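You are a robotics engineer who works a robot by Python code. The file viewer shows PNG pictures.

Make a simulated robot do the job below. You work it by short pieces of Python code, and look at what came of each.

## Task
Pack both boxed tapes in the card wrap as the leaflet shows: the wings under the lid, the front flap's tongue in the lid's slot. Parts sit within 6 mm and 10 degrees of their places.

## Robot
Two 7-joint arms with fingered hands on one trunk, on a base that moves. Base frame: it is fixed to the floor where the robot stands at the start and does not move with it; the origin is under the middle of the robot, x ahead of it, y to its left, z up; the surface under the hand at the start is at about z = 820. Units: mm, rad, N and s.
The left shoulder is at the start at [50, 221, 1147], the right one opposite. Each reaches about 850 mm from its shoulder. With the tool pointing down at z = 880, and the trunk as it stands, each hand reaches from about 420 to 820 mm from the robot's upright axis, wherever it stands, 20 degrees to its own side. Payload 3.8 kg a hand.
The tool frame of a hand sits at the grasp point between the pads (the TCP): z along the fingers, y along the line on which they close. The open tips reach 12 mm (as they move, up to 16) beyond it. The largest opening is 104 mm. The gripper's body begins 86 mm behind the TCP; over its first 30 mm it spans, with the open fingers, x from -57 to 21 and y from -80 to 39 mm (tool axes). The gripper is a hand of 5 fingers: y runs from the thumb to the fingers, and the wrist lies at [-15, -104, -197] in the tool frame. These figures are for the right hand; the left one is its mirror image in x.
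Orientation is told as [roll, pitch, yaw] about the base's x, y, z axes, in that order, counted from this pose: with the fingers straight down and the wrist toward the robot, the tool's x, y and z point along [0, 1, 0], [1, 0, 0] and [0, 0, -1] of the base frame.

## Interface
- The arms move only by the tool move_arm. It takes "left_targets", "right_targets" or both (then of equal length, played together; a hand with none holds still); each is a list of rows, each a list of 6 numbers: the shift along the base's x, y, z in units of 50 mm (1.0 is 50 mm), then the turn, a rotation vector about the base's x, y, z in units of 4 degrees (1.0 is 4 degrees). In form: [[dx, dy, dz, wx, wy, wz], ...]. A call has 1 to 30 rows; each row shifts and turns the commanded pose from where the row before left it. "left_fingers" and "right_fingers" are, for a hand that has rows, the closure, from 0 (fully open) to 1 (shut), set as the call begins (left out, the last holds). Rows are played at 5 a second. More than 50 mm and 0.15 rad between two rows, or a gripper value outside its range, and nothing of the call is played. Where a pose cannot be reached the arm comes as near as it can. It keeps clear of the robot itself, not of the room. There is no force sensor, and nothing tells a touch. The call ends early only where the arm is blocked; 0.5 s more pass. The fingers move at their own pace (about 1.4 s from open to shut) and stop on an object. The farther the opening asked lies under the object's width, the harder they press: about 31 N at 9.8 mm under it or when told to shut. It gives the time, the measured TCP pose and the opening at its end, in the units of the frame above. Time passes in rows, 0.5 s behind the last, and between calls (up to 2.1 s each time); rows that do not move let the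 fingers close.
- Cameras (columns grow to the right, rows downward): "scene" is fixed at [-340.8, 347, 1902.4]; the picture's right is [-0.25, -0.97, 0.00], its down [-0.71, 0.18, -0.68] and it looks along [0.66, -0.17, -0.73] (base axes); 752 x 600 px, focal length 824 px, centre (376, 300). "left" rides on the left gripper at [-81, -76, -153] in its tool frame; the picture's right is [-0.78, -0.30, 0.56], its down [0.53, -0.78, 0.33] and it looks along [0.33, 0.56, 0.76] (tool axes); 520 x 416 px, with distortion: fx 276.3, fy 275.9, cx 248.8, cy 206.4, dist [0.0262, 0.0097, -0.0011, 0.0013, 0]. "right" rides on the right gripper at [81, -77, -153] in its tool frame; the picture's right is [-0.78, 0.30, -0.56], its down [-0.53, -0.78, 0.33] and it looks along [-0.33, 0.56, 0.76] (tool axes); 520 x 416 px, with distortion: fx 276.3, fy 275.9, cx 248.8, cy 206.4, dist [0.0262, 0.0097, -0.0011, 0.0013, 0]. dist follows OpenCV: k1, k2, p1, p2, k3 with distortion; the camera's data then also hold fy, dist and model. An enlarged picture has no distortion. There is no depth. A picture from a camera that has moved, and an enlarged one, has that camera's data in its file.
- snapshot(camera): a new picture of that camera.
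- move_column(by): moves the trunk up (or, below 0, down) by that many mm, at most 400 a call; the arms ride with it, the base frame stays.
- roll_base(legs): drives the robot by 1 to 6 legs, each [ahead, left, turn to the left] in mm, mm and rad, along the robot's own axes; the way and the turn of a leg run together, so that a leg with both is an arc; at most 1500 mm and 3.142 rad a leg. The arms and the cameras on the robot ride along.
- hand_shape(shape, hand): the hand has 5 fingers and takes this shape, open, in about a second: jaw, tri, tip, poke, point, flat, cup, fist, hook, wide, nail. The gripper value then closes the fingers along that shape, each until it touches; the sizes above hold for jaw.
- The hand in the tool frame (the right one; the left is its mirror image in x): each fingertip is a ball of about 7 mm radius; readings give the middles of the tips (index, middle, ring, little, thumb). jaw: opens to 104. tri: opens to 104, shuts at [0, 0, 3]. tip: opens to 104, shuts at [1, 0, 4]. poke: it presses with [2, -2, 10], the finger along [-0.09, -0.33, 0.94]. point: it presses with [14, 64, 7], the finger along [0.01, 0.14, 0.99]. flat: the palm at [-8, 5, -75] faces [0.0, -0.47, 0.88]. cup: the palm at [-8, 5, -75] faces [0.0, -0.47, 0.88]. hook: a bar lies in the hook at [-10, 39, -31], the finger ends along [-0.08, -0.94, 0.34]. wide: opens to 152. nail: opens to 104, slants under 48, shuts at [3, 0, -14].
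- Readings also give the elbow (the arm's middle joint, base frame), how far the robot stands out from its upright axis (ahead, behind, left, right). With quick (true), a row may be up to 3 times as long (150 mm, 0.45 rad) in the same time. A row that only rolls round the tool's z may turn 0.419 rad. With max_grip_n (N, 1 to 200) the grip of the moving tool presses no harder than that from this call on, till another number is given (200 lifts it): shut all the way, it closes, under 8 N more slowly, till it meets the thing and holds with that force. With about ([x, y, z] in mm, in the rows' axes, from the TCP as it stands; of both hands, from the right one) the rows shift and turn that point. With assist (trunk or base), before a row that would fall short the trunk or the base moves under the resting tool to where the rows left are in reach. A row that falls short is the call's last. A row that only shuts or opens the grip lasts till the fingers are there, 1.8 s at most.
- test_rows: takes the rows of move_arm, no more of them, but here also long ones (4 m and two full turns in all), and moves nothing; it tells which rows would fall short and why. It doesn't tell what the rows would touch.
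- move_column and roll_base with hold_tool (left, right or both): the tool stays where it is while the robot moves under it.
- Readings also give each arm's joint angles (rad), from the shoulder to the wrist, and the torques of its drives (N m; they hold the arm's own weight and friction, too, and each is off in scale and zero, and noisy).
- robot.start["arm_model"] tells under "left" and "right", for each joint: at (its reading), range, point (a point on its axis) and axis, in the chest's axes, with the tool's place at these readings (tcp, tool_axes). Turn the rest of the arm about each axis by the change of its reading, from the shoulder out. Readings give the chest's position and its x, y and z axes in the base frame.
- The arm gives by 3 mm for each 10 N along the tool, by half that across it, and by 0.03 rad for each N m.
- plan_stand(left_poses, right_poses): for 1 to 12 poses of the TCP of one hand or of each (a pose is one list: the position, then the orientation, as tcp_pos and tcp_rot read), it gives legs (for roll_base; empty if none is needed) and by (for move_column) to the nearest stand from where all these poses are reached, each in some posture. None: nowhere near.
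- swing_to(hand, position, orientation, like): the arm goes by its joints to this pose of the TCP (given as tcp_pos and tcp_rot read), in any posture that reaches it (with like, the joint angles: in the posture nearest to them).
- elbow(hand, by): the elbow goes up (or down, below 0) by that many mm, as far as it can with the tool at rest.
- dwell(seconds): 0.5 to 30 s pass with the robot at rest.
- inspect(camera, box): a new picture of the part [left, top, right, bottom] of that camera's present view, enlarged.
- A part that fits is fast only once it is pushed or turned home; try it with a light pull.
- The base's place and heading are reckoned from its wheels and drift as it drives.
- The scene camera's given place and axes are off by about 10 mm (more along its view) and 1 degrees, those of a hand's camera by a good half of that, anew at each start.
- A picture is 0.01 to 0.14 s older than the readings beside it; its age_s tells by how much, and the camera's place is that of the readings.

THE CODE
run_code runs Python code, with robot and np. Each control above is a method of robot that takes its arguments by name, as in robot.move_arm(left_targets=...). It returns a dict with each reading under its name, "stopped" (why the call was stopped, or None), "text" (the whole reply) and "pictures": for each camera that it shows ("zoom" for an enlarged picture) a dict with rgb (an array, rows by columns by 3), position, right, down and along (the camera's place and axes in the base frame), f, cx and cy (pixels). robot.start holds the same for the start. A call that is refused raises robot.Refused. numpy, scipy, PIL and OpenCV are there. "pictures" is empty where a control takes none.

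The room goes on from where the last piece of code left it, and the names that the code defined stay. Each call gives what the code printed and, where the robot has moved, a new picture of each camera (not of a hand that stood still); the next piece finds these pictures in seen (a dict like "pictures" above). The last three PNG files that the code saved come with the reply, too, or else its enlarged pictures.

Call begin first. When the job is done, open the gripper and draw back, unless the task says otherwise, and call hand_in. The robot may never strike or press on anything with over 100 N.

Request:
begin()

```text
The code runs in /workdir/runs/start0.
time_s: 0.0
left_tcp_pos: [433.0, 412.0, 1130.9]
left_tcp_rot: [0.001, 0.001, 0.0]
left_gripper_width: 103.7
left_shape: jaw
left_fingertips: [[-6.0, 58.3, 3.5], [10.4, 60.0, 4.2], [27.6, 59.8, 0.9], [43.1, 57.2, -19.5], [-0.3, -58.5, 2.4]]
left_joint angles: [0.749, 1.093, 0.255, 1.986, 1.194, -1.936, 0.274]
left_joint torques: [8.74, 6.61, 5.31, 0.78, -0.37, 1.13, -0.07]
left_elbow: [145.1, 484.0, 1058.4]
right_tcp_pos: [451.2, -76.1, 1049.0]
right_tcp_rot: [0.001, -0.001, 0.0]
right_gripper_width: 103.8
right_shape: jaw
right_fingertips: [[6.8, 57.8, 3.1], [-10.6, 59.0, 4.0], [-28.5, 59.1, 0.4], [-43.2, 56.6, -19.4], [0.3, -59.0, 1.8]]
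right_joint angles: [1.283, 0.548, -0.824, 2.19, 0.817, -2.011, 1.115]
right_joint torques: [14.2, 0.09, 4.95, 1.59, -0.59, 0.39, 0.01]
right_elbow: [294.5, -352.8, 1058.8]
trunk travel left (down, up): [-225.0, 231.0]
robot x, y, heading: [2.9, 2.4, 0.001]
stands out: [527.0, 316.0, 556.0, 422.0]
chest position: [10.9, -0.4, 1151.9]
chest axes: [[0.99, 0.0, -0.1411], [0.0, 1.0, -0.0001], [0.1411, 0.0001, 0.99]]
at 0 s; pictures: scene, right, left
```

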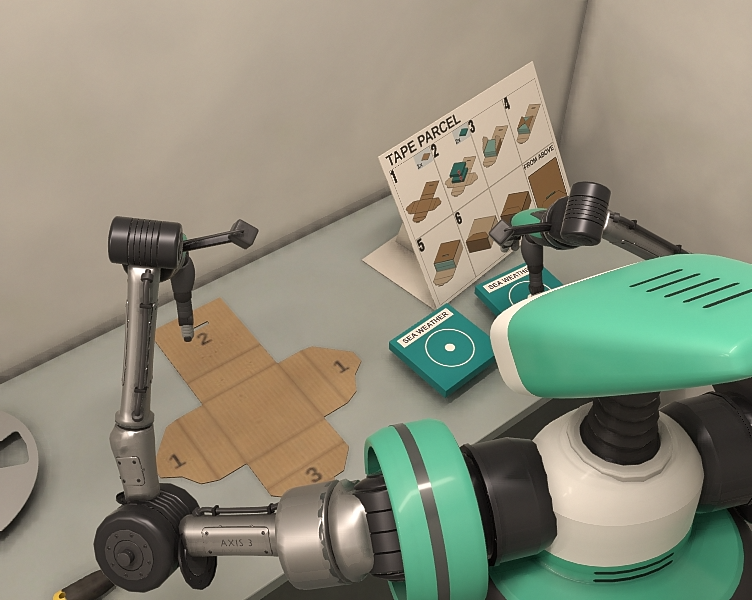

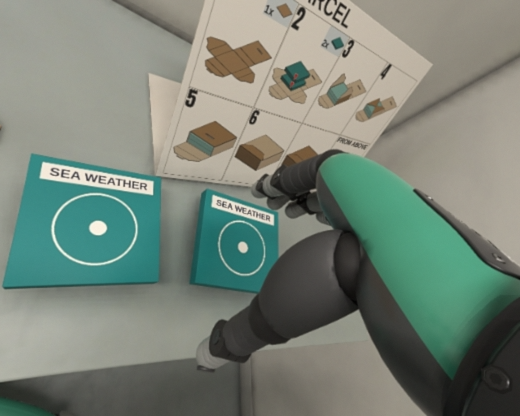

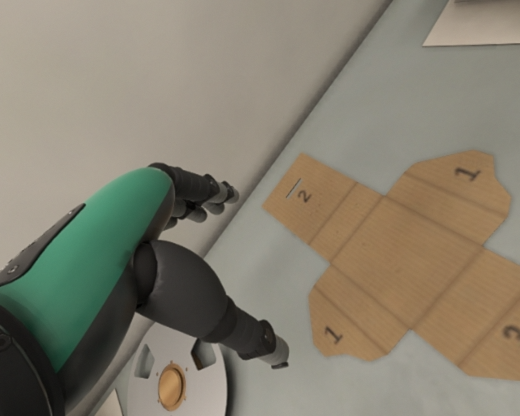

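```python
print(robot.start.keys())
for k,v in robot.start['pictures'].items():
    print(k,{a:b for a,b in v.items() if a!='rgb'})
r=robot.inspect(camera='scene',box=[370,50,590,310])
r=robot.inspect(camera='scene',box=[130,280,390,510])
r=robot.inspect(camera='right',box=[150,0,440,200])
print(robot.start['arm_model'])
```

```text
dict_keys(['stopped', 'text', 'time_s', 'left_tcp_pos', 'left_tcp_rot', 'left_gripper_width', 'left_shape', 'left_fingertips', 'left_joint angles', 'left_joint torques', 'left_elbow', 'right_tcp_pos', 'right_tcp_rot', 'right_gripper_width', 'right_shape', 'right_fingertips', 'right_joint angles', 'right_joint torques', 'right_elbow', 'trunk travel left (down, up)', 'robot x, y, heading', 'stands out', 'chest position', 'chest axes', 'pictures', 'arm_model'])
scene {'position': array([-340.8,  347. , 1902.4]), 'right': array([-0.2453, -0.9695,  0.    ]), 'down': array([-0.7094,  0.1795, -0.6815]), 'along': array([ 0.6607, -0.1672, -0.7318]), 'f': 824.2, 'cx': 376.0, 'cy': 300.0, 'age_s': 0.096}
right {'position': array([ 373.9,    4.8, 1200.3]), 'right': array([ 0.2954, -0.7762,  0.557 ]), 'down': array([-0.7771, -0.5343, -0.3324]), 'along': array([ 0.5557, -0.3346, -0.7611]), 'f': 276.3, 'cx': 248.8, 'cy': 206.4, 'fy': 275.9, 'dist': array([ 0.0262,  0.0097, -0.0011,  0.0013,  0.    ]), 'model': 'radial', 'age_s': 0.08}
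left {'position': array([ 354.9,  331.9, 1283.7]), 'right': array([-0.2962, -0.7759, -0.557 ]), 'down': array([-0.7769,  0.5349, -0.332 ]), 'along': array([ 0.5556,  0.3344, -0.7613]), 'f': 276.3, 'cx': 248.8, 'cy': 206.4, 'fy': 275.9, 'dist': array([ 0.0262,  0.0097, -0.0011,  0.0013,  0.    ]), 'model': 'radial', 'age_s': 0.096}
{'left': {'at': [0.74857, 1.09327, 0.25499, 1.98688, 1.19293, -1.93505, 0.27419], 'range': [[-1.15192, 2.96706], [-0.40143, 2.56563], [-2.56563, 2.56563], [0.03491, 2.51327], [-2.86234, 2.86234], [-2.00713, 2.00713], [-3.00197, 3.00197]], 'point': [[39.7, 152.0, 0.2], [39.7, 221.0, 0.2], [67.1, 298.8, -29.2], [147.5, 483.8, -73.7], [202.8, 482.7, 20.3], [288.1, 426.2, 218.5], [327.0, 426.2, 179.7]], 'axis': [[0.0, -1.0, -0.0001], [0.7325, 0.0, 0.6808], [-0.3129, -0.8882, 0.3365], [0.7698, -0.4447, -0.4579], [-0.3824, 0.253, -0.8887], [-0.191, -0.9627, -0.1919], [-0.7085, -0.0001, 0.7057]], 'slides': [False, False, False, False, False, False, False], 'tcp': [419.3, 411.2, 38.0], 'tool_axes': [[-0.0001, 1.0, 0.0001], [0.99, 0.0001, 0.1411], [0.1411, 0.0001, -0.99]]}, 'right': {'at': [1.28299, 0.54751, -0.82467, 2.19021, 0.81734, -2.0101, 1.11492], 'range': [[-1.15192, 2.96706], [-0.40143, 2.56563], [-2.56563, 2.56563], [0.03491, 2.51327], [-2.86234, 2.86234], [-2.00713, 2.00713], [-3.00197, 3.00197]], 'point': [[39.7, -152.2, 0.2], [39.7, -221.2, 0.2], [111.4, -266.8, -21.0], [295.3, -354.7, -54.5], [322.5, -271.2, 10.1], [318.1, -89.9, 140.0], [357.1, -89.9, 101.2]], 'axis': [[0.0, -1.0, -0.0001], [-0.2837, 0.0001, -0.9589], [0.8187, -0.5206, -0.2423], [-0.1306, -0.5797, 0.8043], [-0.02, 0.8126, 0.5824], [0.6336, -0.4403, 0.6361], [0.7085, 0.0, -0.7057]], 'slides': [False, False, False, False, False, False, False], 'tcp': [449.3, -74.9, -40.5],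 'tool_axes': [[0.0001, 1.0, 0.0001], [0.99, -0.0001, 0.1411], [0.1411, 0.0001, -0.99]]}}
at 0 s; pictures: 002_zoom.png, 003_zoom.png, 004_zoom.png
```

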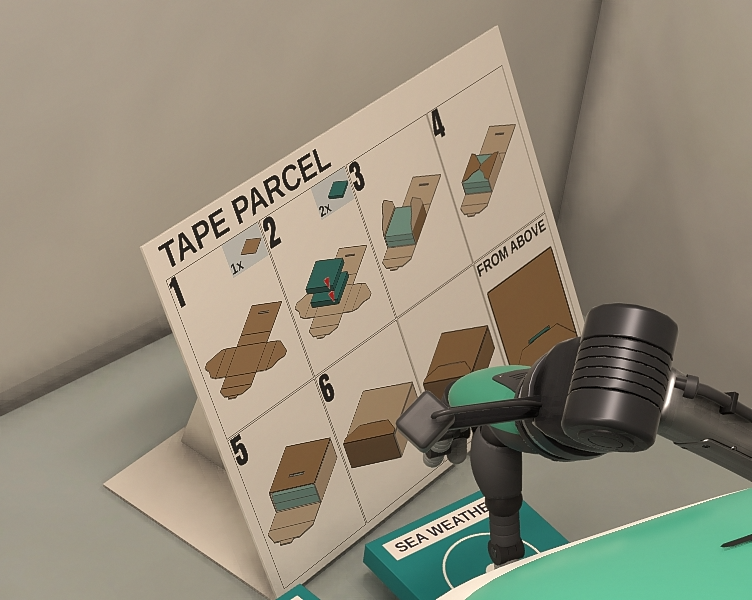

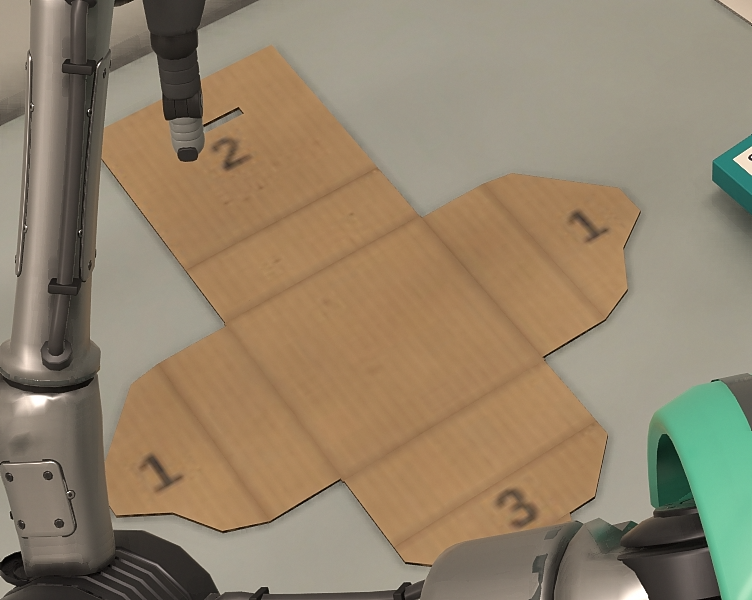

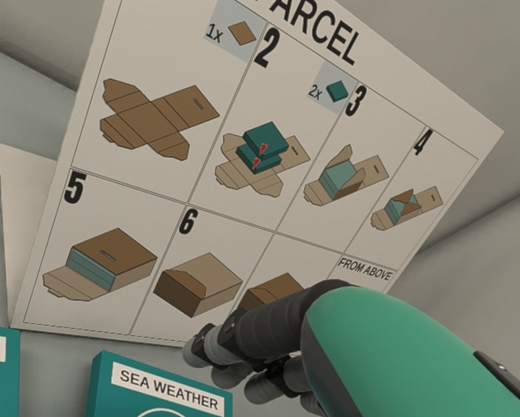

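```python
import cv2, numpy as np
from PIL import Image
from scipy.spatial.transform import Rotation as Rot
np.set_printoptions(precision=2,suppress=True,linewidth=160)
R0=np.array([[0,1,0],[1,0,0],[0,0,-1.]]).T
def rpy2R(r): return Rot.from_euler('xyz',r).as_matrix()@R0
def R2rpy(R): return Rot.from_matrix(R@R0.T).as_euler('xyz')
def ray(p,uv):
    u,v=uv
    if 'dist' in p and p.get('dist') is not None:
        K=np.array([[p['f'],0,p['cx']],[0,p.get('fy',p['f']),p['cy']],[0,0,1.]])
        x,y=cv2.undistortPoints(np.array([[[u,v]]],float),K,np.array(p['dist'],float))[0,0]
    else:
        x=(u-p['cx'])/p['f']; y=(v-p['cy'])/p.get('fy',p['f'])
    d=x*np.array(p['right'])+y*np.array(p['down'])+np.array(p['along'])
    return np.array(p['position'],float),d/np.linalg.norm(d)
def onz(p,uv,z):
    o,d=ray(p,uv); return o+d*(z-o[2])/d[2]
def proj(p,X):
    X=np.atleast_2d(np.array(X,float))-p['position']
    c=np.stack([X@p['right'],X@p['down'],X@p['along']],1)
    K=np.array([[p['f'],0,p['cx']],[0,p.get('fy',p['f']),p['cy']],[0,0,1.]])
    d=np.array(p['dist'],float) if p.get('dist') is not None else np.zeros(5)
    return cv2.projectPoints(c,np.zeros(3),np.zeros(3),K,d)[0][:,0]
def tri(obs):
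    A=np.zeros((3,3));b=np.zeros(3)
    for p,uv in obs:
        o,d=ray(p,uv);M=np.eye(3)-np.outer(d,d);A+=M;b+=M@o
    X=np.linalg.solve(A,b)
    return X,[float(np.linalg.norm(np.cross(X-ray(p,uv)[0],ray(p,uv)[1]))) for p,uv in obs]
S0=robot.start['pictures']
def z2s(u,v,box=(130,280,390,510)):
    return None
z=robot.inspect(camera='scene',box=[130,280,390,510])['pictures']['zoom']
print({a:b for a,b in z.items() if a!='rgb'})
for n,uv in dict(bFL=(226,322),bFR=(422,217),bNR=(544,357),bNL=(342,480),lidR=(271,46),lidL=(103,128),lid_cL=(189,271),lid_cR=(378,169),slotR=(241,110),wR1=(640,210),wR2=(622,186),wRc1=(481,185),wRc2=(607,319),fR=(600,423),fL=(393,547)).items():
    print(n,onz(z,uv,820))
for n,uv in dict(a=(389,343),b=(449,305),c=(497,352),d=(446,392),e=(476,288)).items():
    print(n,onz(S0['scene'],uv,845))
for n,uv in dict(a=(32,154),b=(161,177),c=(159,282),d=(3,288),e=(207,189),f=(278,210),g=(196,284)).items():
    print(n,onz(S0['right'],uv,845))
for n,uv in dict(bFL=(332,262),bFR=(385,195),bNR=(484,245),bNL=(412,330),lidR=(302,153),lidL=(263,206)).items():
    print(n,onz(S0['left'],uv,820))
```

```text
{'position': array([-340.8,  347. , 1902.4]), 'right': array([-0.25, -0.97,  0.  ]), 'down': array([-0.71,  0.18, -0.68]), 'along': array([ 0.66, -0.17, -0.73]), 'f': 2150.2, 'cx': 678.6, 'cy': 52.2, 'age_s': 0.096}
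bFL [484.69 425.66 820.  ]
bFR [536.68 294.89 820.  ]
bNR [411.15 241.08 820.  ]
bNL [355.47 372.31 820.  ]
lidR [711.06 370.82 820.  ]
lidL [663.6  488.29 820.  ]
lid_cL [529.78 444.03 820.  ]
lid_cR [583.41 316.15 820.  ]
slotR [657.09 397.41 820.  ]
wR1 [507.94 157.85 820.  ]
wR2 [530.22 164.54 820.  ]
wRc1 [553.54 253.27 820.  ]
wRc2 [429.33 197.65 820.  ]
fR [356.73 218.53 820.  ]
fL [304.82 350.51 820.  ]
a [513.3  108.43 845.  ]
b [571.1  -15.05 845.  ]
c [450.66 -59.98 845.  ]
d [393.06  46.61 845.  ]
e [598.52 -74.04 845.  ]
a [522.55 119.1  845.  ]
b [588.28  -7.68 845.  ]
c [459.12 -74.02 845.  ]
d [393.64  53.77 845.  ]
e [615.24 -74.3  845.  ]
f [ 663.9  -208.17  845.  ]
g [ 477.85 -119.64  845.  ]
bFL [499.72 429.42 820.  ]
bFR [556.08 301.67 820.  ]
bNR [429.2  245.75 820.  ]
bNL [370.42 377.21 820.  ]
lidR [728.93 379.37 820.  ]
lidL [672.97 504.45 820.  ]
at 0 s; pictures: 005_zoom.png
```

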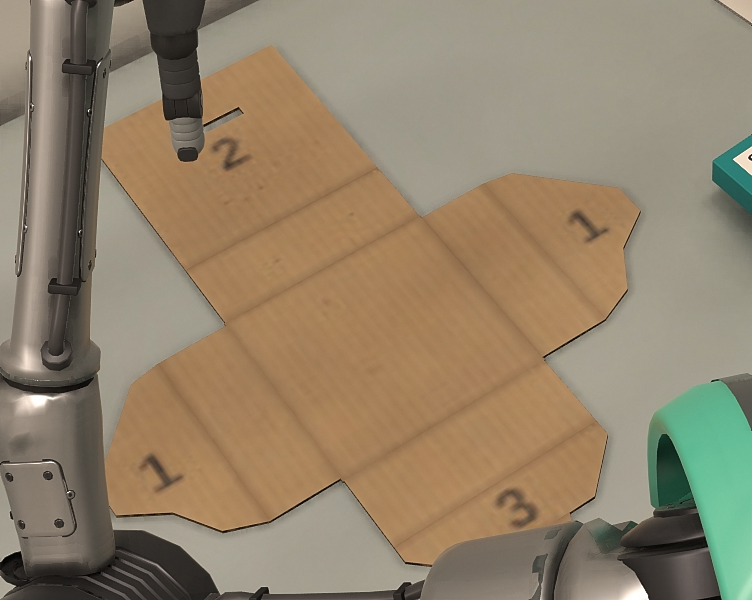

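```python
ST={'r':robot.start}
CMD={}
def upd(r):
    ST['r']=r; return r
def meas(h):
    r=ST['r']; return np.array(r[h+'_tcp_pos'],float), rpy2R(r[h+'_tcp_rot'])
for h in ('left','right'): CMD[h]=meas(h)
def mkrows(p0,Ra,p1,Rb,step=30,ang=0.12,n=None):
    dp=np.array(p1,float)-p0; w=Rot.from_matrix(Rb@Ra.T).as_rotvec()
    if n is None: n=max(1,int(np.ceil(max(np.linalg.norm(dp)/step,np.linalg.norm(w)/ang))))
    return [list(dp/n/50)+list(np.degrees(w)/n/4)]*n
def show(r,hs=('left','right')):
    print('t',r['time_s'],'stopped',r['stopped'])
    for h in hs:
        print(' ',h,r[h+'_tcp_pos'],r[h+'_tcp_rot'],'w',r[h+'_gripper_width'],'q',r[h+'_joint angles'],'elb',r[h+'_elbow'])
def path_rows(h,wps,step=30,ang=0.12):
    p,R=meas(h) ; rows=[]
    for (p1,R1) in wps:
        if R1 is None: R1=R
        rows+=mkrows(p,R,p1,R1,step,ang); p,R=np.array(p1,float),R1
    return rows
def go(h,p,R=None,f=None,step=30,ang=0.12,quiet=False,**kw):
    return gop(h,[(p,R)],f,step,ang,quiet,**kw)
def gop(h,wps,f=None,step=30,ang=0.12,quiet=False,**kw):
    rows=path_rows(h,wps,step,ang)
    for i in range(0,len(rows),30):
        a={h+'_targets':rows[i:i+30]}
        if f is not None: a[h+'_fingers']=f
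        r=upd(robot.move_arm(**a,**kw))
        if r['stopped']: break
    if not quiet or r['stopped']:
        show(r,(h,)); print('   err',meas(h)[0]-np.array(wps[-1][0]))
    return r
def test(h,wps):
    p,R=meas(h); rows=[]
    for (p1,R1) in wps:
        if R1 is None: R1=R
        rows+=mkrows(p,R,p1,R1,n=1); p,R=np.array(p1,float),R1
    r=robot.test_rows(**{h+'_targets':rows}); print(r['text']); return r
for uv in [(262,600),(400,500),(520,418),(0,380),(385,195)]: print(onz(S0['scene'],uv,820))
test('right',[([500,-200,1100],None)])
r=go('right',[500,-200,1100])
print(r['text'])
```

```text
[141.29 382.61 820.  ]
[240.01 163.77 820.  ]
[332.99 -58.73 820.  ]
[613.82 743.78 820.  ]
[915.15  10.26 820.  ]
every row is in reach
right fingertips at the last pose, as now bent (base frame): [[557.0, -193.0, 1097.0], [558.0, -210.0, 1096.0], [558.0, -227.0, 1100.0], [556.0, -242.0, 1119.0], [440.0, -199.0, 1098.0]]
t 1.4 stopped None
  right [499.0, -201.3, 1098.9] [0.002, 0.001, 0.001] w 103.8 q [1.475, 0.948, -0.827, 2.037, 1.136, -1.745, 0.862] elb [237.7, -449.1, 1121.4]
   err [-1.  -1.3 -1.1]
time_s: 1.4
left_tcp_pos: [433.0, 411.8, 1130.8]
left_tcp_rot: [0.001, 0.001, 0.0]
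left_gripper_width: 103.7
left_shape: jaw
left_fingertips: [[-6.0, 58.3, 3.5], [10.4, 60.0, 4.2], [27.6, 59.8, 0.9], [43.1, 57.2, -19.5], [-0.3, -58.5, 2.4]]
left_joint angles: [0.75, 1.094, 0.255, 1.986, 1.194, -1.936, 0.274]
left_joint torques: [8.4, 6.75, 5.36, 0.98, -0.4, 1.12, -0.09]
left_elbow: [145.1, 484.0, 1058.4]
right_tcp_pos: [499.0, -201.3, 1098.9]
right_tcp_rot: [0.002, 0.001, 0.001]
right_gripper_width: 103.8
right_shape: jaw
right_fingertips: [[6.8, 57.8, 3.1], [-10.6, 59.0, 4.0], [-28.5, 59.1, 0.4], [-43.2, 56.6, -19.4], [0.3, -59.0, 1.8]]
right_joint angles: [1.475, 0.948, -0.827, 2.037, 1.136, -1.745, 0.862]
right_joint torques: [14.01, 0.45, 5.39, 0.27, -0.55, 0.46, -0.02]
right_elbow: [237.7, -449.1, 1121.4]
right joints allow a turn about the tool's z of: [2.443, -2.793]
trunk travel left (down, up): [-225.0, 231.0]
robot x, y, heading: [2.9, 2.4, 0.001]
stands out: [577.0, 316.0, 556.0, 524.0]
chest position: [10.8, -0.8, 1151.4]
chest axes: [[0.99, 0.0001, -0.1414], [0.0, 1.0, 0.0003], [0.1414, -0.0003, 0.99]]
at 1 s; pictures: scene, right
```

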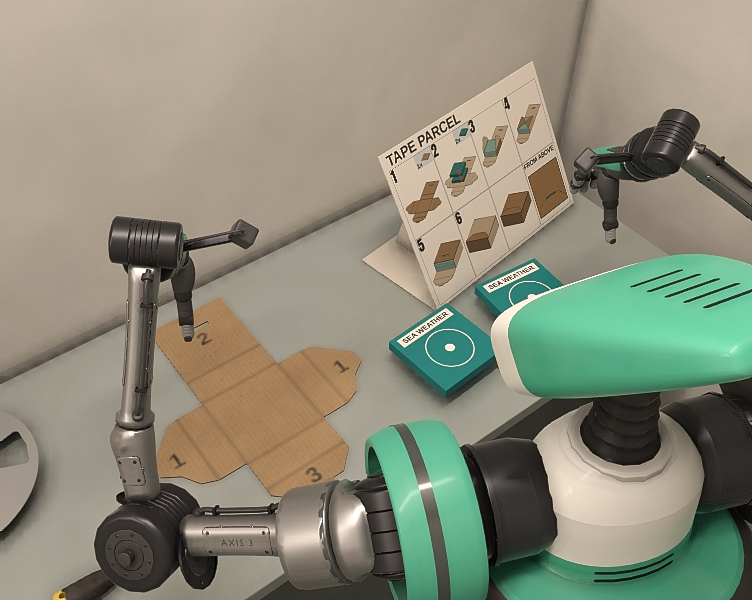

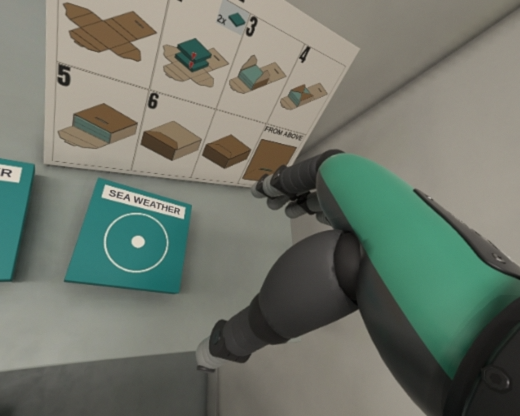

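```python
S1=dict(seen)
r=robot.inspect(camera='scene',box=[455,140,580,265])
r=robot.inspect(camera='scene',box=[430,90,555,200])
r=robot.inspect(camera='right',box=[130,100,310,190])
```

```text
at 1 s; pictures: 009_zoom.png, 010_zoom.png, 011_zoom.png
```

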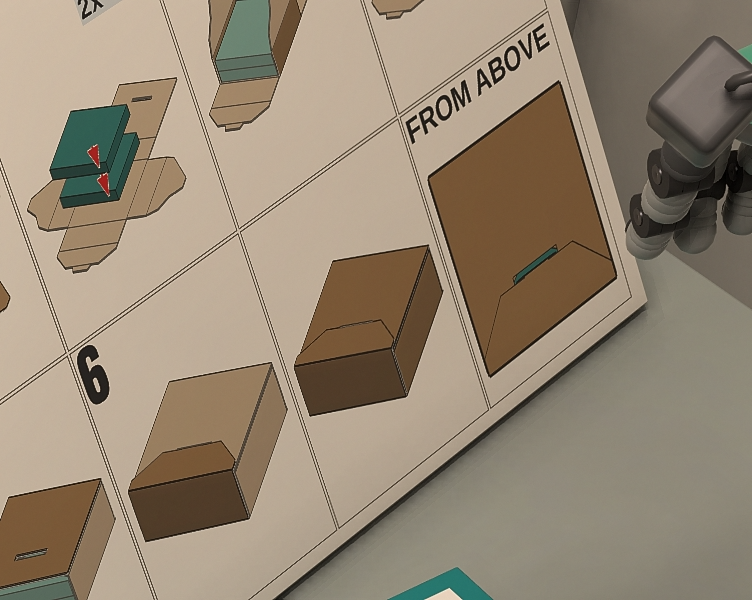

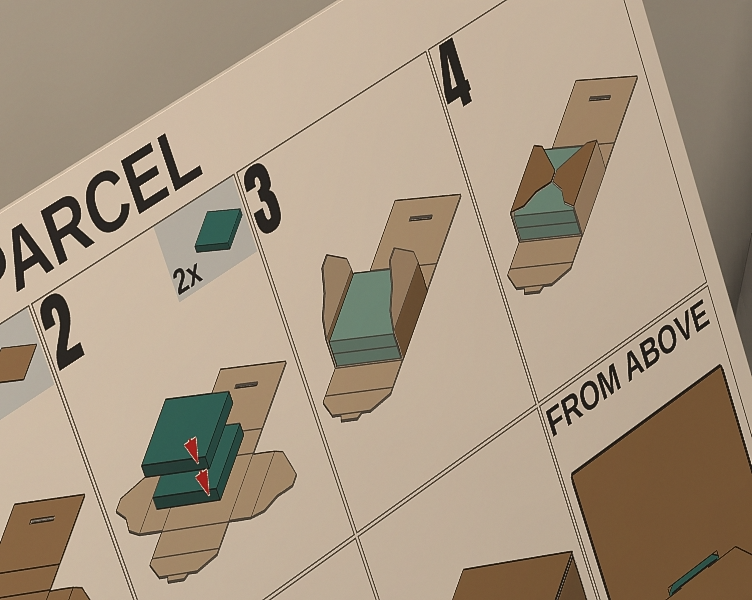

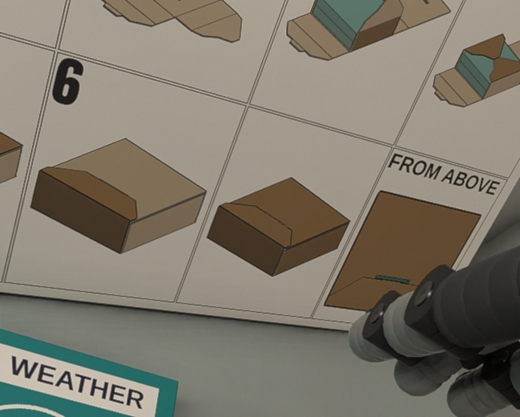

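```python
r=robot.inspect(camera='right',box=[150,20,250,100])
r=robot.inspect(camera='right',box=[220,40,340,125])
r=robot.inspect(camera='right',box=[45,80,210,170])
```

```text
at 1 s; pictures: 012_zoom.png, 013_zoom.png, 014_zoom.png
```

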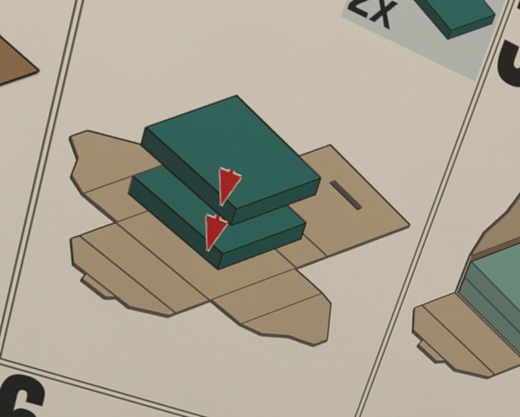

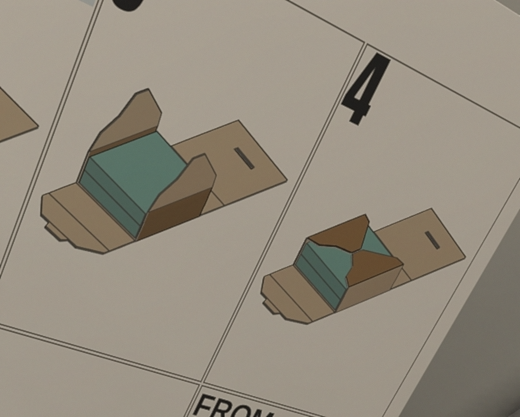

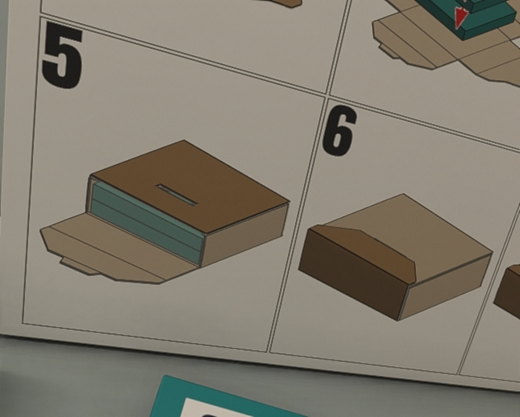

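```python
X,e=tri([(S1['scene'],(533,61)),(S1['right'],(360,48))]);print('leaflet top right',X,e)
X,e=tri([(S1['scene'],(436,309)),(S1['right'],(45,163))]);print('leaflet bot left',X,e)
X,e=tri([(S1['scene'],(573,204)),(S1['right'],(290,188))]);print('leaflet bot right~',X,e)
r=go('right',[450,-230,1130])
r=upd(robot.roll_base(legs=[[0,0,0.41],[0,120,0]]))
print(r['text'])
```

```text
leaflet top right [ 890.33 -261.19 1100.78] [1.644753651599559, 1.6447536515995085]
leaflet bot left [602.47   0.34 810.22] [4.490200351445477, 4.490200351445408]
leaflet bot right~ [1788.19 -971.04 -125.28] [11.802107995526619, 11.80210799552663]
t 2.6 stopped None
  right [451.3, -228.4, 1129.4] [0.001, -0.001, 0.0] w 103.7 q [1.496, 1.091, -0.726, 2.154, 1.29, -1.799, 0.869] elb [204.8, -469.9, 1137.2]
   err [ 1.3  1.6 -0.6]
time_s: 5.7
left_tcp_pos: [190.1, 661.5, 1130.7]
left_tcp_rot: [-0.001, 0.0, 0.396]
left_gripper_width: 103.7
left_shape: jaw
left_fingertips: [[-6.0, 58.3, 3.5], [10.4, 60.0, 4.2], [27.6, 59.8, 0.9], [43.1, 57.2, -19.5], [-0.3, -58.5, 2.4]]
left_joint angles: [0.747, 1.093, 0.255, 1.988, 1.192, -1.936, 0.274]
left_joint torques: [8.6, 6.36, 5.4, 0.86, -0.38, 1.16, -0.02]
left_elbow: [-100.2, 618.4, 1058.2]
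right_tcp_pos: [455.0, 79.4, 1130.9]
right_tcp_rot: [0.001, -0.001, 0.396]
right_gripper_width: 103.7
right_shape: jaw
right_fingertips: [[6.8, 57.8, 3.1], [-10.6, 59.0, 4.0], [-28.5, 59.1, 0.4], [-43.2, 56.6, -19.4], [0.3, -59.0, 1.8]]
right_joint angles: [1.499, 1.087, -0.726, 2.152, 1.29, -1.803, 0.871]
right_joint torques: [12.07, 1.12, 5.19, -0.75, -0.49, 0.57, -0.04]
right_elbow: [321.7, -240.5, 1138.1]
trunk travel left (down, up): [-225.0, 231.0]
robot x, y, heading: [-46.6, 114.4, 0.404]
stands out: [527.0, 360.0, 556.0, 549.0]
chest position: [-38.4, 119.9, 1152.7]
chest axes: [[0.9132, 0.3826, -0.1406], [-0.3864, 0.9223, 0.0003], [0.1298, 0.054, 0.9901]]
at 6 s; pictures: scene, right, left
```

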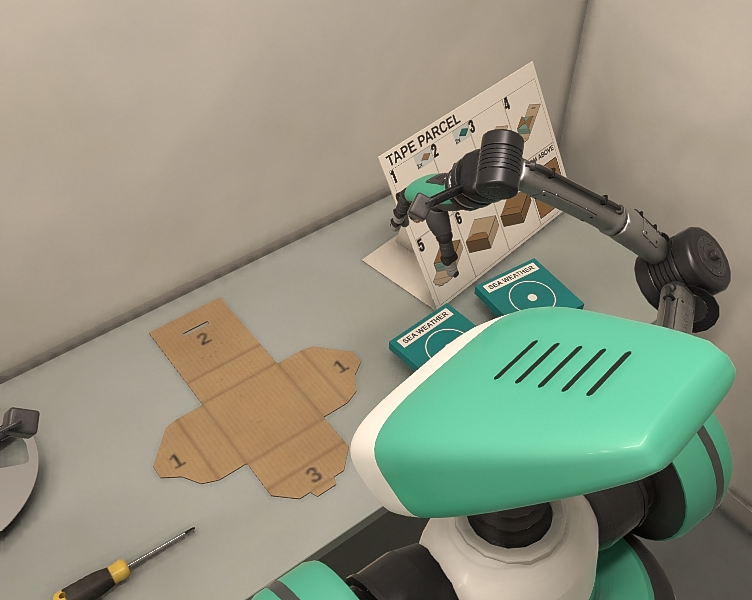

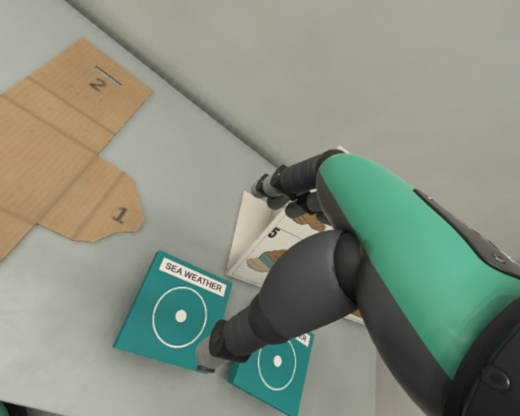

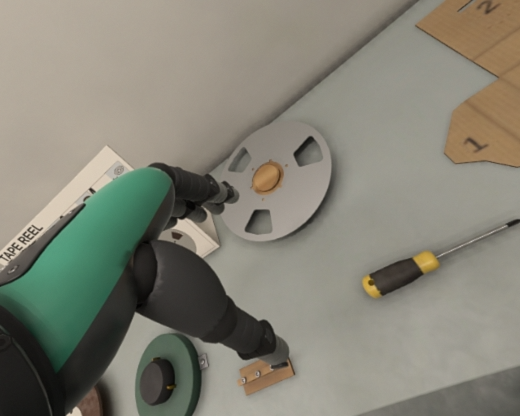

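```python
S2=dict(seen)
Za=robot.inspect(camera='scene',box=[135,290,385,505])['pictures']['zoom']
Zb=robot.inspect(camera='scene',box=[240,410,365,510])['pictures']['zoom']
Zc=robot.inspect(camera='scene',box=[140,285,265,385])['pictures']['zoom']
```

```text
at 6 s; pictures: 018_zoom.png, 019_zoom.png, 020_zoom.png
```

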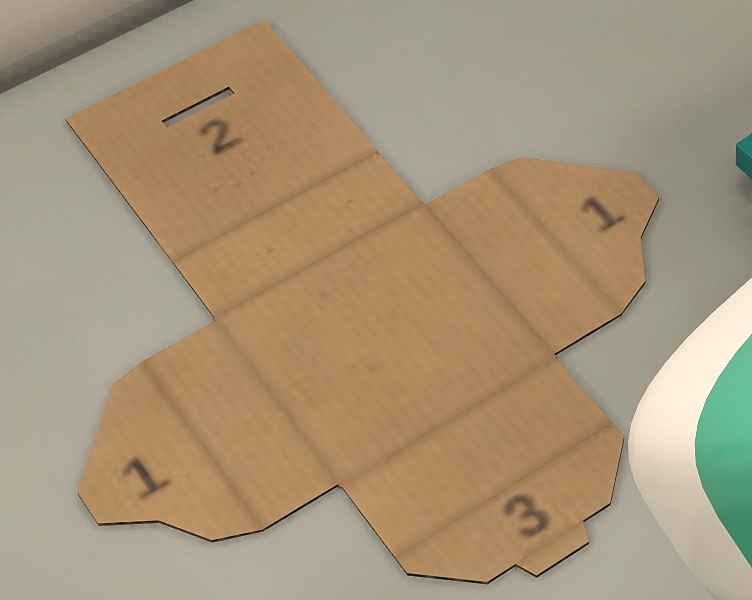

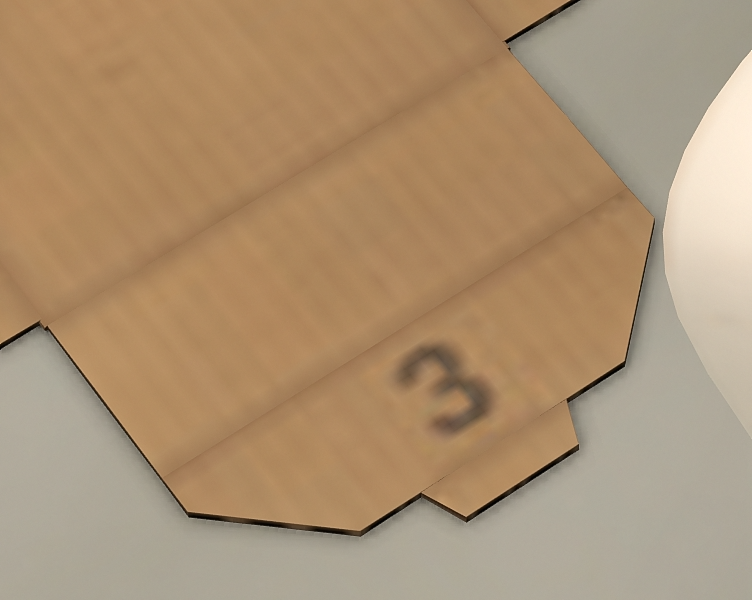

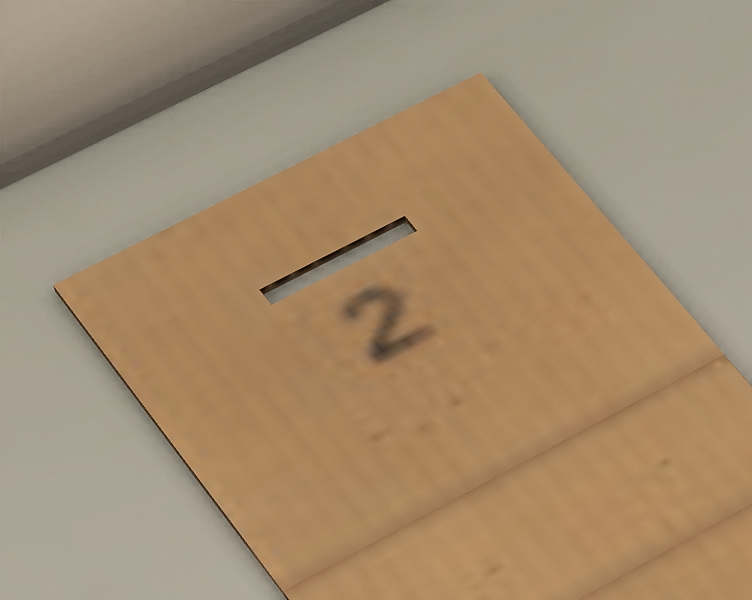

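```python
TH=0.405; O=np.array([455.,335.,0])
def Rz(t): return Rot.from_euler('z',t).as_matrix()
def W(a,b,z): return O+Rz(TH)@np.array([a,b,z],float)
def toW(X): return (np.array(X,float)-O)@Rz(TH)
def WR(roll=0,pitch=0,yaw=0): return Rz(TH)@Rot.from_euler('xyz',np.radians([roll,pitch,yaw])).as_matrix()@R0
pts=dict(bFL=(216,319),bFR=(428,204),bNR=(555,353),bNL=(339,485),lidR=(264,20),lidL=(66,120),slotFL=(162,121),slotFR=(229,87),slotNR=(234,93),slotNL=(166,127),
 wR_a=(522,157),wR_b=(639,174),wR_c=(659,198),wR_d=(641,237),wR_e=(645,281),wR_f=(622,313),wR_cF=(496,168),
 wL_a=(114,382),wL_b=(78,493),wL_c=(98,523),wL_d=(160,520),wL_e=(212,540),wL_f=(262,530),wL_cF=(146,361),
 f_a=(623,437),f_b=(610,503),t_a=(584,520),t_b=(588,543),t_c=(537,575),t_d=(516,565),f_c=(487,582),f_d=(407,573),f_cR=(611,423),f_cL=(396,557),l_cR=(377,153),l_cL=(175,261))
for n,uv in pts.items(): print(n,toW(onz(Za,uv,820)))
VIEWS=[]
def grab(h):
    r=upd(robot.snapshot(camera=h)); p=r['pictures'][h]; p['tool']=meas(h); p['hand']=h; return p
def save(p,name,s=2):
    im=Image.fromarray(p['rgb']); im.resize((im.width*s,im.height*s),Image.BICUBIC).save(name)
test('right',[(W(-60,-60,1020),WR())])
go('right',W(-60,-60,1020),WR())
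VIEWS.append(grab('right')); save(VIEWS[-1],'v0.png')
```

```text
bFL [ 61.31  72.27 820.  ]
bFR [ 58.38 -70.47 820.  ]
bNR [-76.53 -69.1  820.  ]
bNL [-76.28  73.6  820.  ]
lidR [250.31 -68.7  820.  ]
lidL [250.7   71.71 820.  ]
slotFL [213.83  24.83 820.  ]
slotFR [213.32 -22.12 820.  ]
slotNR [207.01 -22.12 820.  ]
slotNL [207.97  25.21 820.  ]
wR_a [  54.38 -136.01  820.  ]
wR_b [   0.15 -184.86  820.  ]
wR_c [ -22.16 -183.37  820.  ]
wR_d [ -39.37 -157.22  820.  ]
wR_e [ -66.81 -139.88  820.  ]
wR_f [ -77.15 -115.75  820.  ]
wR_cF [  56.8  -118.52  820.  ]
wL_a [ 57.98 139.22 820.  ]
wL_b [  5.22 188.41 820.  ]
wL_c [-18.03 188.42 820.  ]
wL_d [-36.58 161.15 820.  ]
wL_e [-64.22 144.98 820.  ]
wL_f [-75.11 120.78 820.  ]
wL_cF [ 59.76 118.14 820.  ]
f_a [-145.22  -66.82  820.  ]
f_b [-174.68  -36.66  820.  ]
t_a [-174.68  -19.46  820.  ]
t_b [-187.34  -13.06  820.  ]
t_c [-186.54   19.34  820.  ]
t_d [-174.94   24.79  820.  ]
f_c [-173.98   42.54  820.  ]
f_d [-143.97   73.07  820.  ]
f_cR [-133.83  -66.9   820.  ]
f_cL [-132.4    72.59  820.  ]
l_cR [110.91 -67.31 820.  ]
l_cL [112.66  70.85 820.  ]
every row is in reach
right fingertips at the last pose, as now bent (base frame): [[474.0, 284.0, 1017.0], [482.0, 269.0, 1016.0], [489.0, 254.0, 1020.0], [493.0, 239.0, 1039.0], [369.0, 233.0, 1018.0]]
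t 7.9 stopped None
  right [423.5, 254.3, 1019.4] [-0.004, 0.004, 0.404] w 103.7 q [1.447, 0.593, -1.089, 2.046, 0.874, -1.777, 1.183] elb [369.0, -102.9, 1093.4]
   err [ 0.01 -1.91 -0.6 ]
Traceback (most recent call last):
  File "code8", line 19, in <module>
    VIEWS.append(grab('right')); save(VIEWS[-1],'v0.png')
                 ~~~~^^^^^^^^^
  File "code8", line 14, in grab
    r=upd(robot.snapshot(camera=h)); p=r['pictures'][h]; p['tool']=meas(h); p['hand']=h; return p
                                                                   ~~~~^^^
  File "code3", line 7, in meas
    r=ST['r']; return np.array(r[h+'_tcp_pos'],float), rpy2R(r[h+'_tcp_rot'])
                               ~^^^^^^^^^^^^^^
KeyError: 'right_tcp_pos'
at 8 s; pictures: scene, right
```

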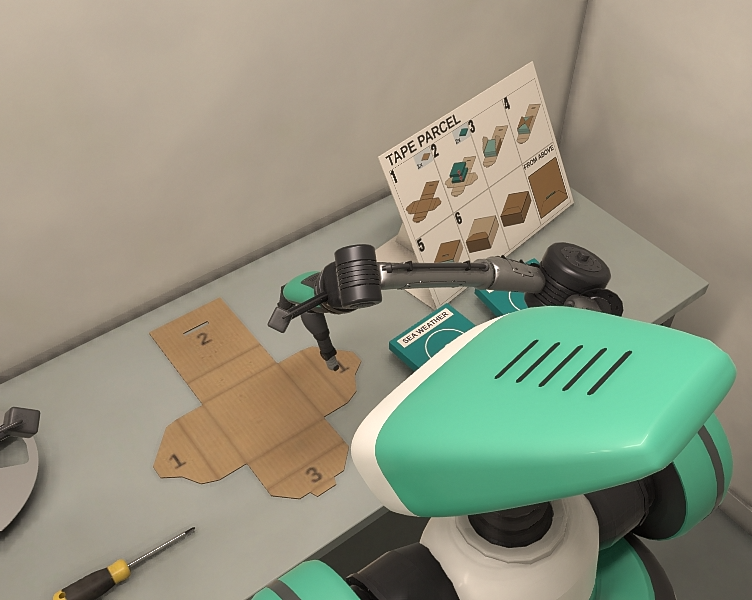

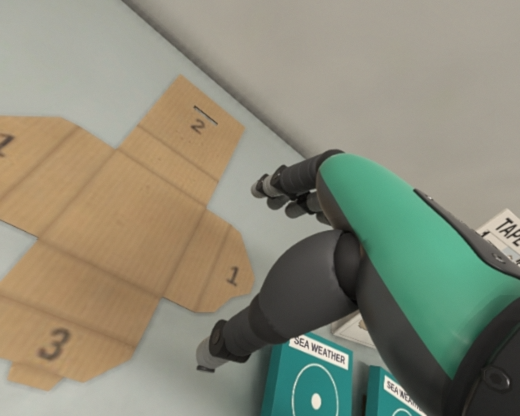

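```python
def upd(r):
    if 'left_tcp_pos' in r: ST['r']=r
    return r
upd(robot.dwell(seconds=0.5))
VIEWS.append(grab('right')); save(VIEWS[-1],'v0.png')
go('right',W(60,-40,930),WR(0,0,10))
VIEWS.append(grab('right')); save(VIEWS[-1],'v1.png')
go('right',W(-30,-130,930),WR(0,0,40))
VIEWS.append(grab('right')); save(VIEWS[-1],'v2.png')
```

```text
t 10.1 stopped None
  right [526.7, 322.4, 932.7] [0.002, 0.002, 0.576] w 103.7 q [1.375, 0.447, -1.187, 1.539, 0.785, -1.335, 0.827] elb [365.6, -58.7, 1065.6]
   err [0.79 0.52 2.7 ]
t 11.6 stopped None
  right [477.4, 203.3, 927.2] [-0.006, -0.007, 1.11] w 103.7 q [1.239, 0.939, -1.087, 1.941, 1.206, -1.114, 0.222] elb [331.4, -204.4, 1072.6]
   err [-1.25 -0.4  -2.8 ]
at 12 s; pictures: scene, right, v0.png, v1.png, v2.png
```

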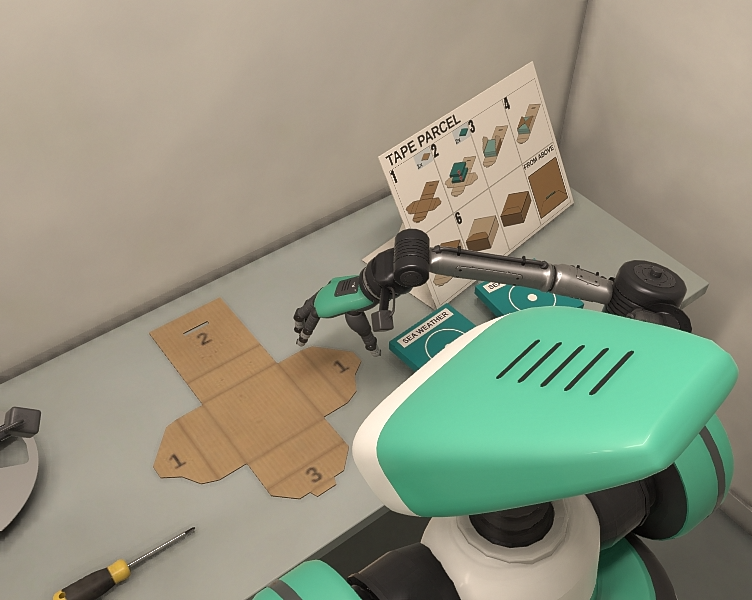

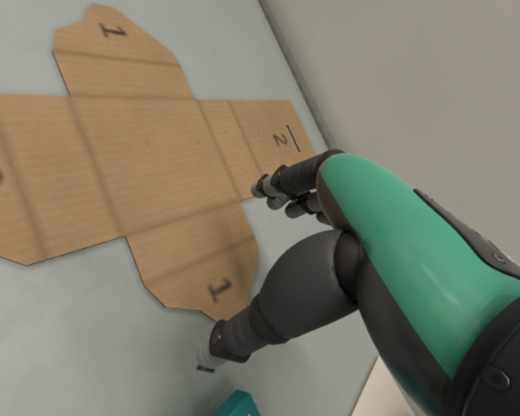

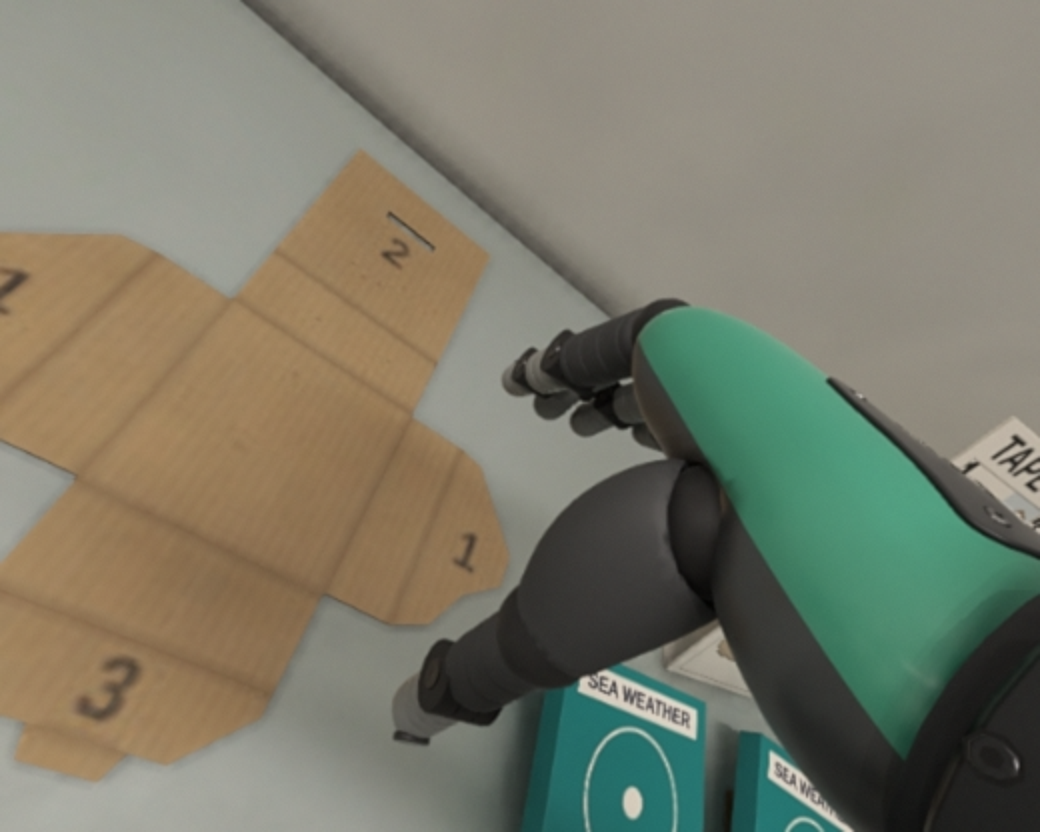

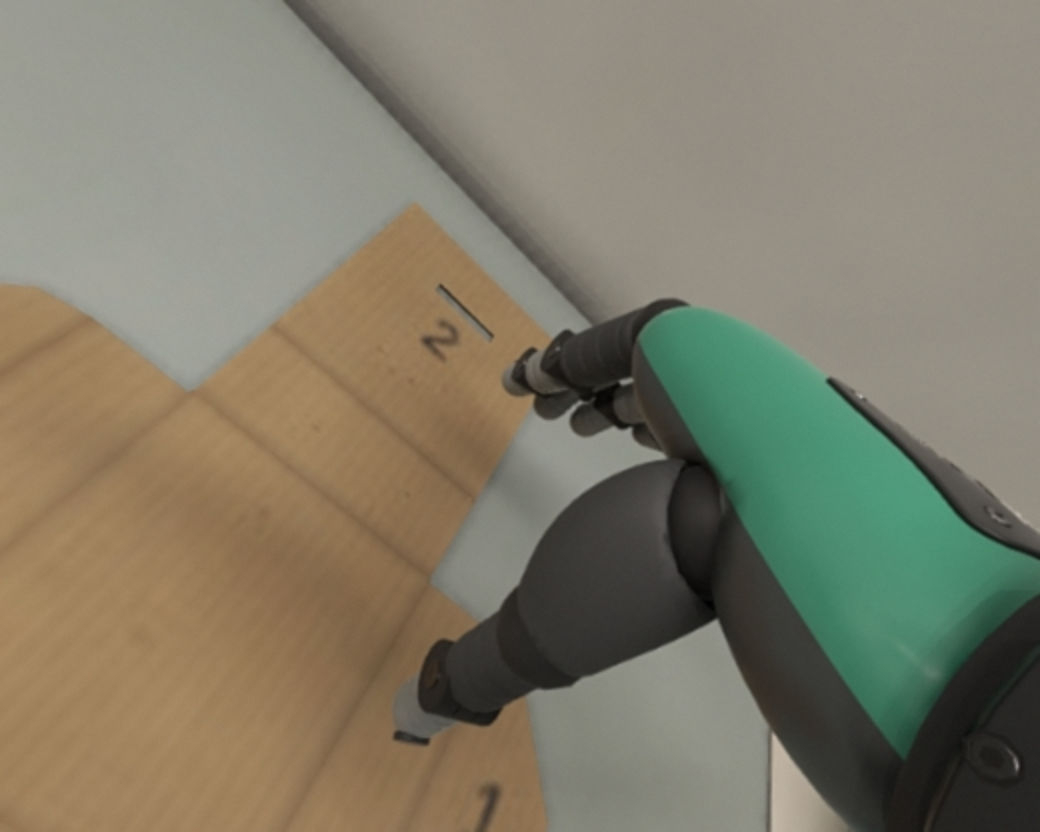

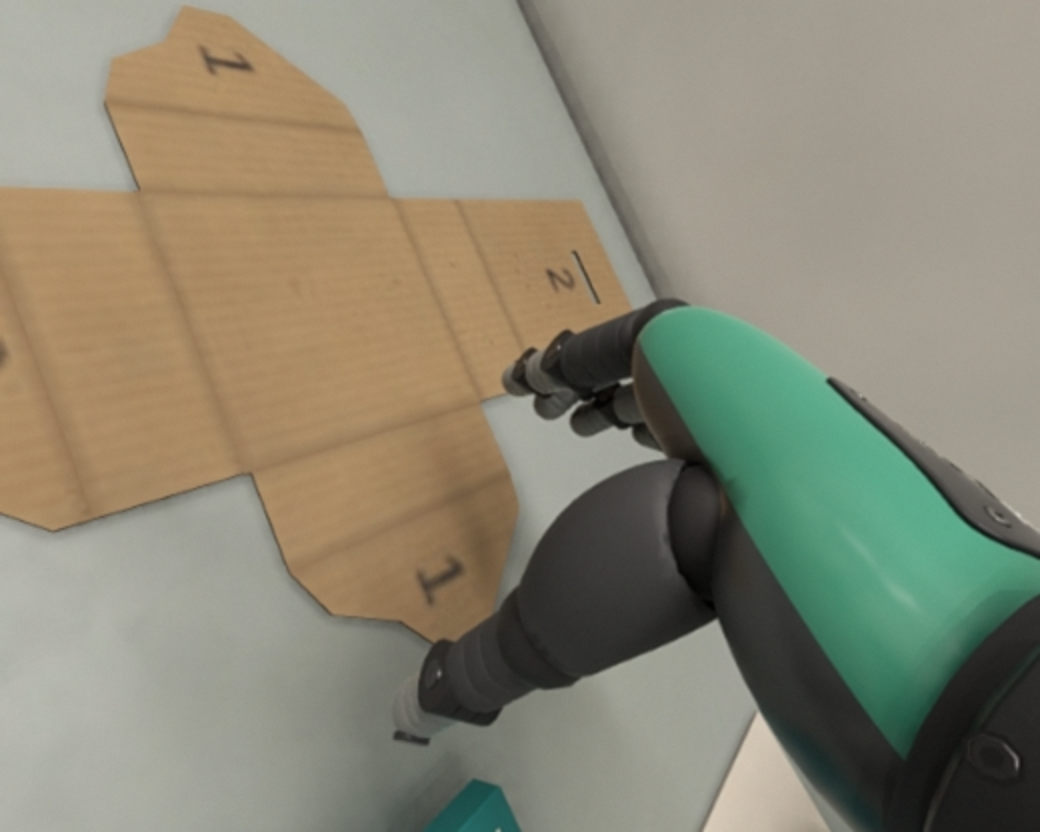

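```python
gop('right',[(W(-60,-200,990),WR(0,0,20)),(W(-90,-330,980),WR(0,0,0))])
VIEWS.append(grab('right')); save(VIEWS[-1],'v3.png')
go('right',W(-120,-520,1000),WR(0,0,-10))
VIEWS.append(grab('right')); save(VIEWS[-1],'v4.png')
go('right',W(-130,-380,1030),WR(0,0,-45))
VIEWS.append(grab('right')); save(VIEWS[-1],'v5.png')
```

```text
t 13.9 stopped None
  right [504.9, -2.4, 979.8] [0.004, -0.001, 0.405] w 103.7 q [1.164, 1.562, -0.929, 2.206, 1.222, -1.136, 0.712] elb [225.7, -327.5, 1150.8]
   err [ 2.59  1.37 -0.2 ]
t 15.9 stopped None
  right [548.6, -188.4, 1002.1] [0.002, 0.004, 0.231] w 103.7 q [1.244, 1.878, -1.059, 1.923, 1.545, -0.963, 0.304] elb [147.0, -352.8, 1191.4]
   err [-1.    1.82  2.1 ]
t 17.5 stopped None
  right [486.1, -66.4, 1028.3] [0.001, -0.005, -0.387] w 103.7 q [1.206, 1.538, -0.799, 2.293, 1.079, -1.726, 1.428] elb [227.3, -322.7, 1152.6]
   err [ 0.86 -0.92 -1.7 ]
at 18 s; pictures: scene, right, v3.png, v4.png, v5.png
```

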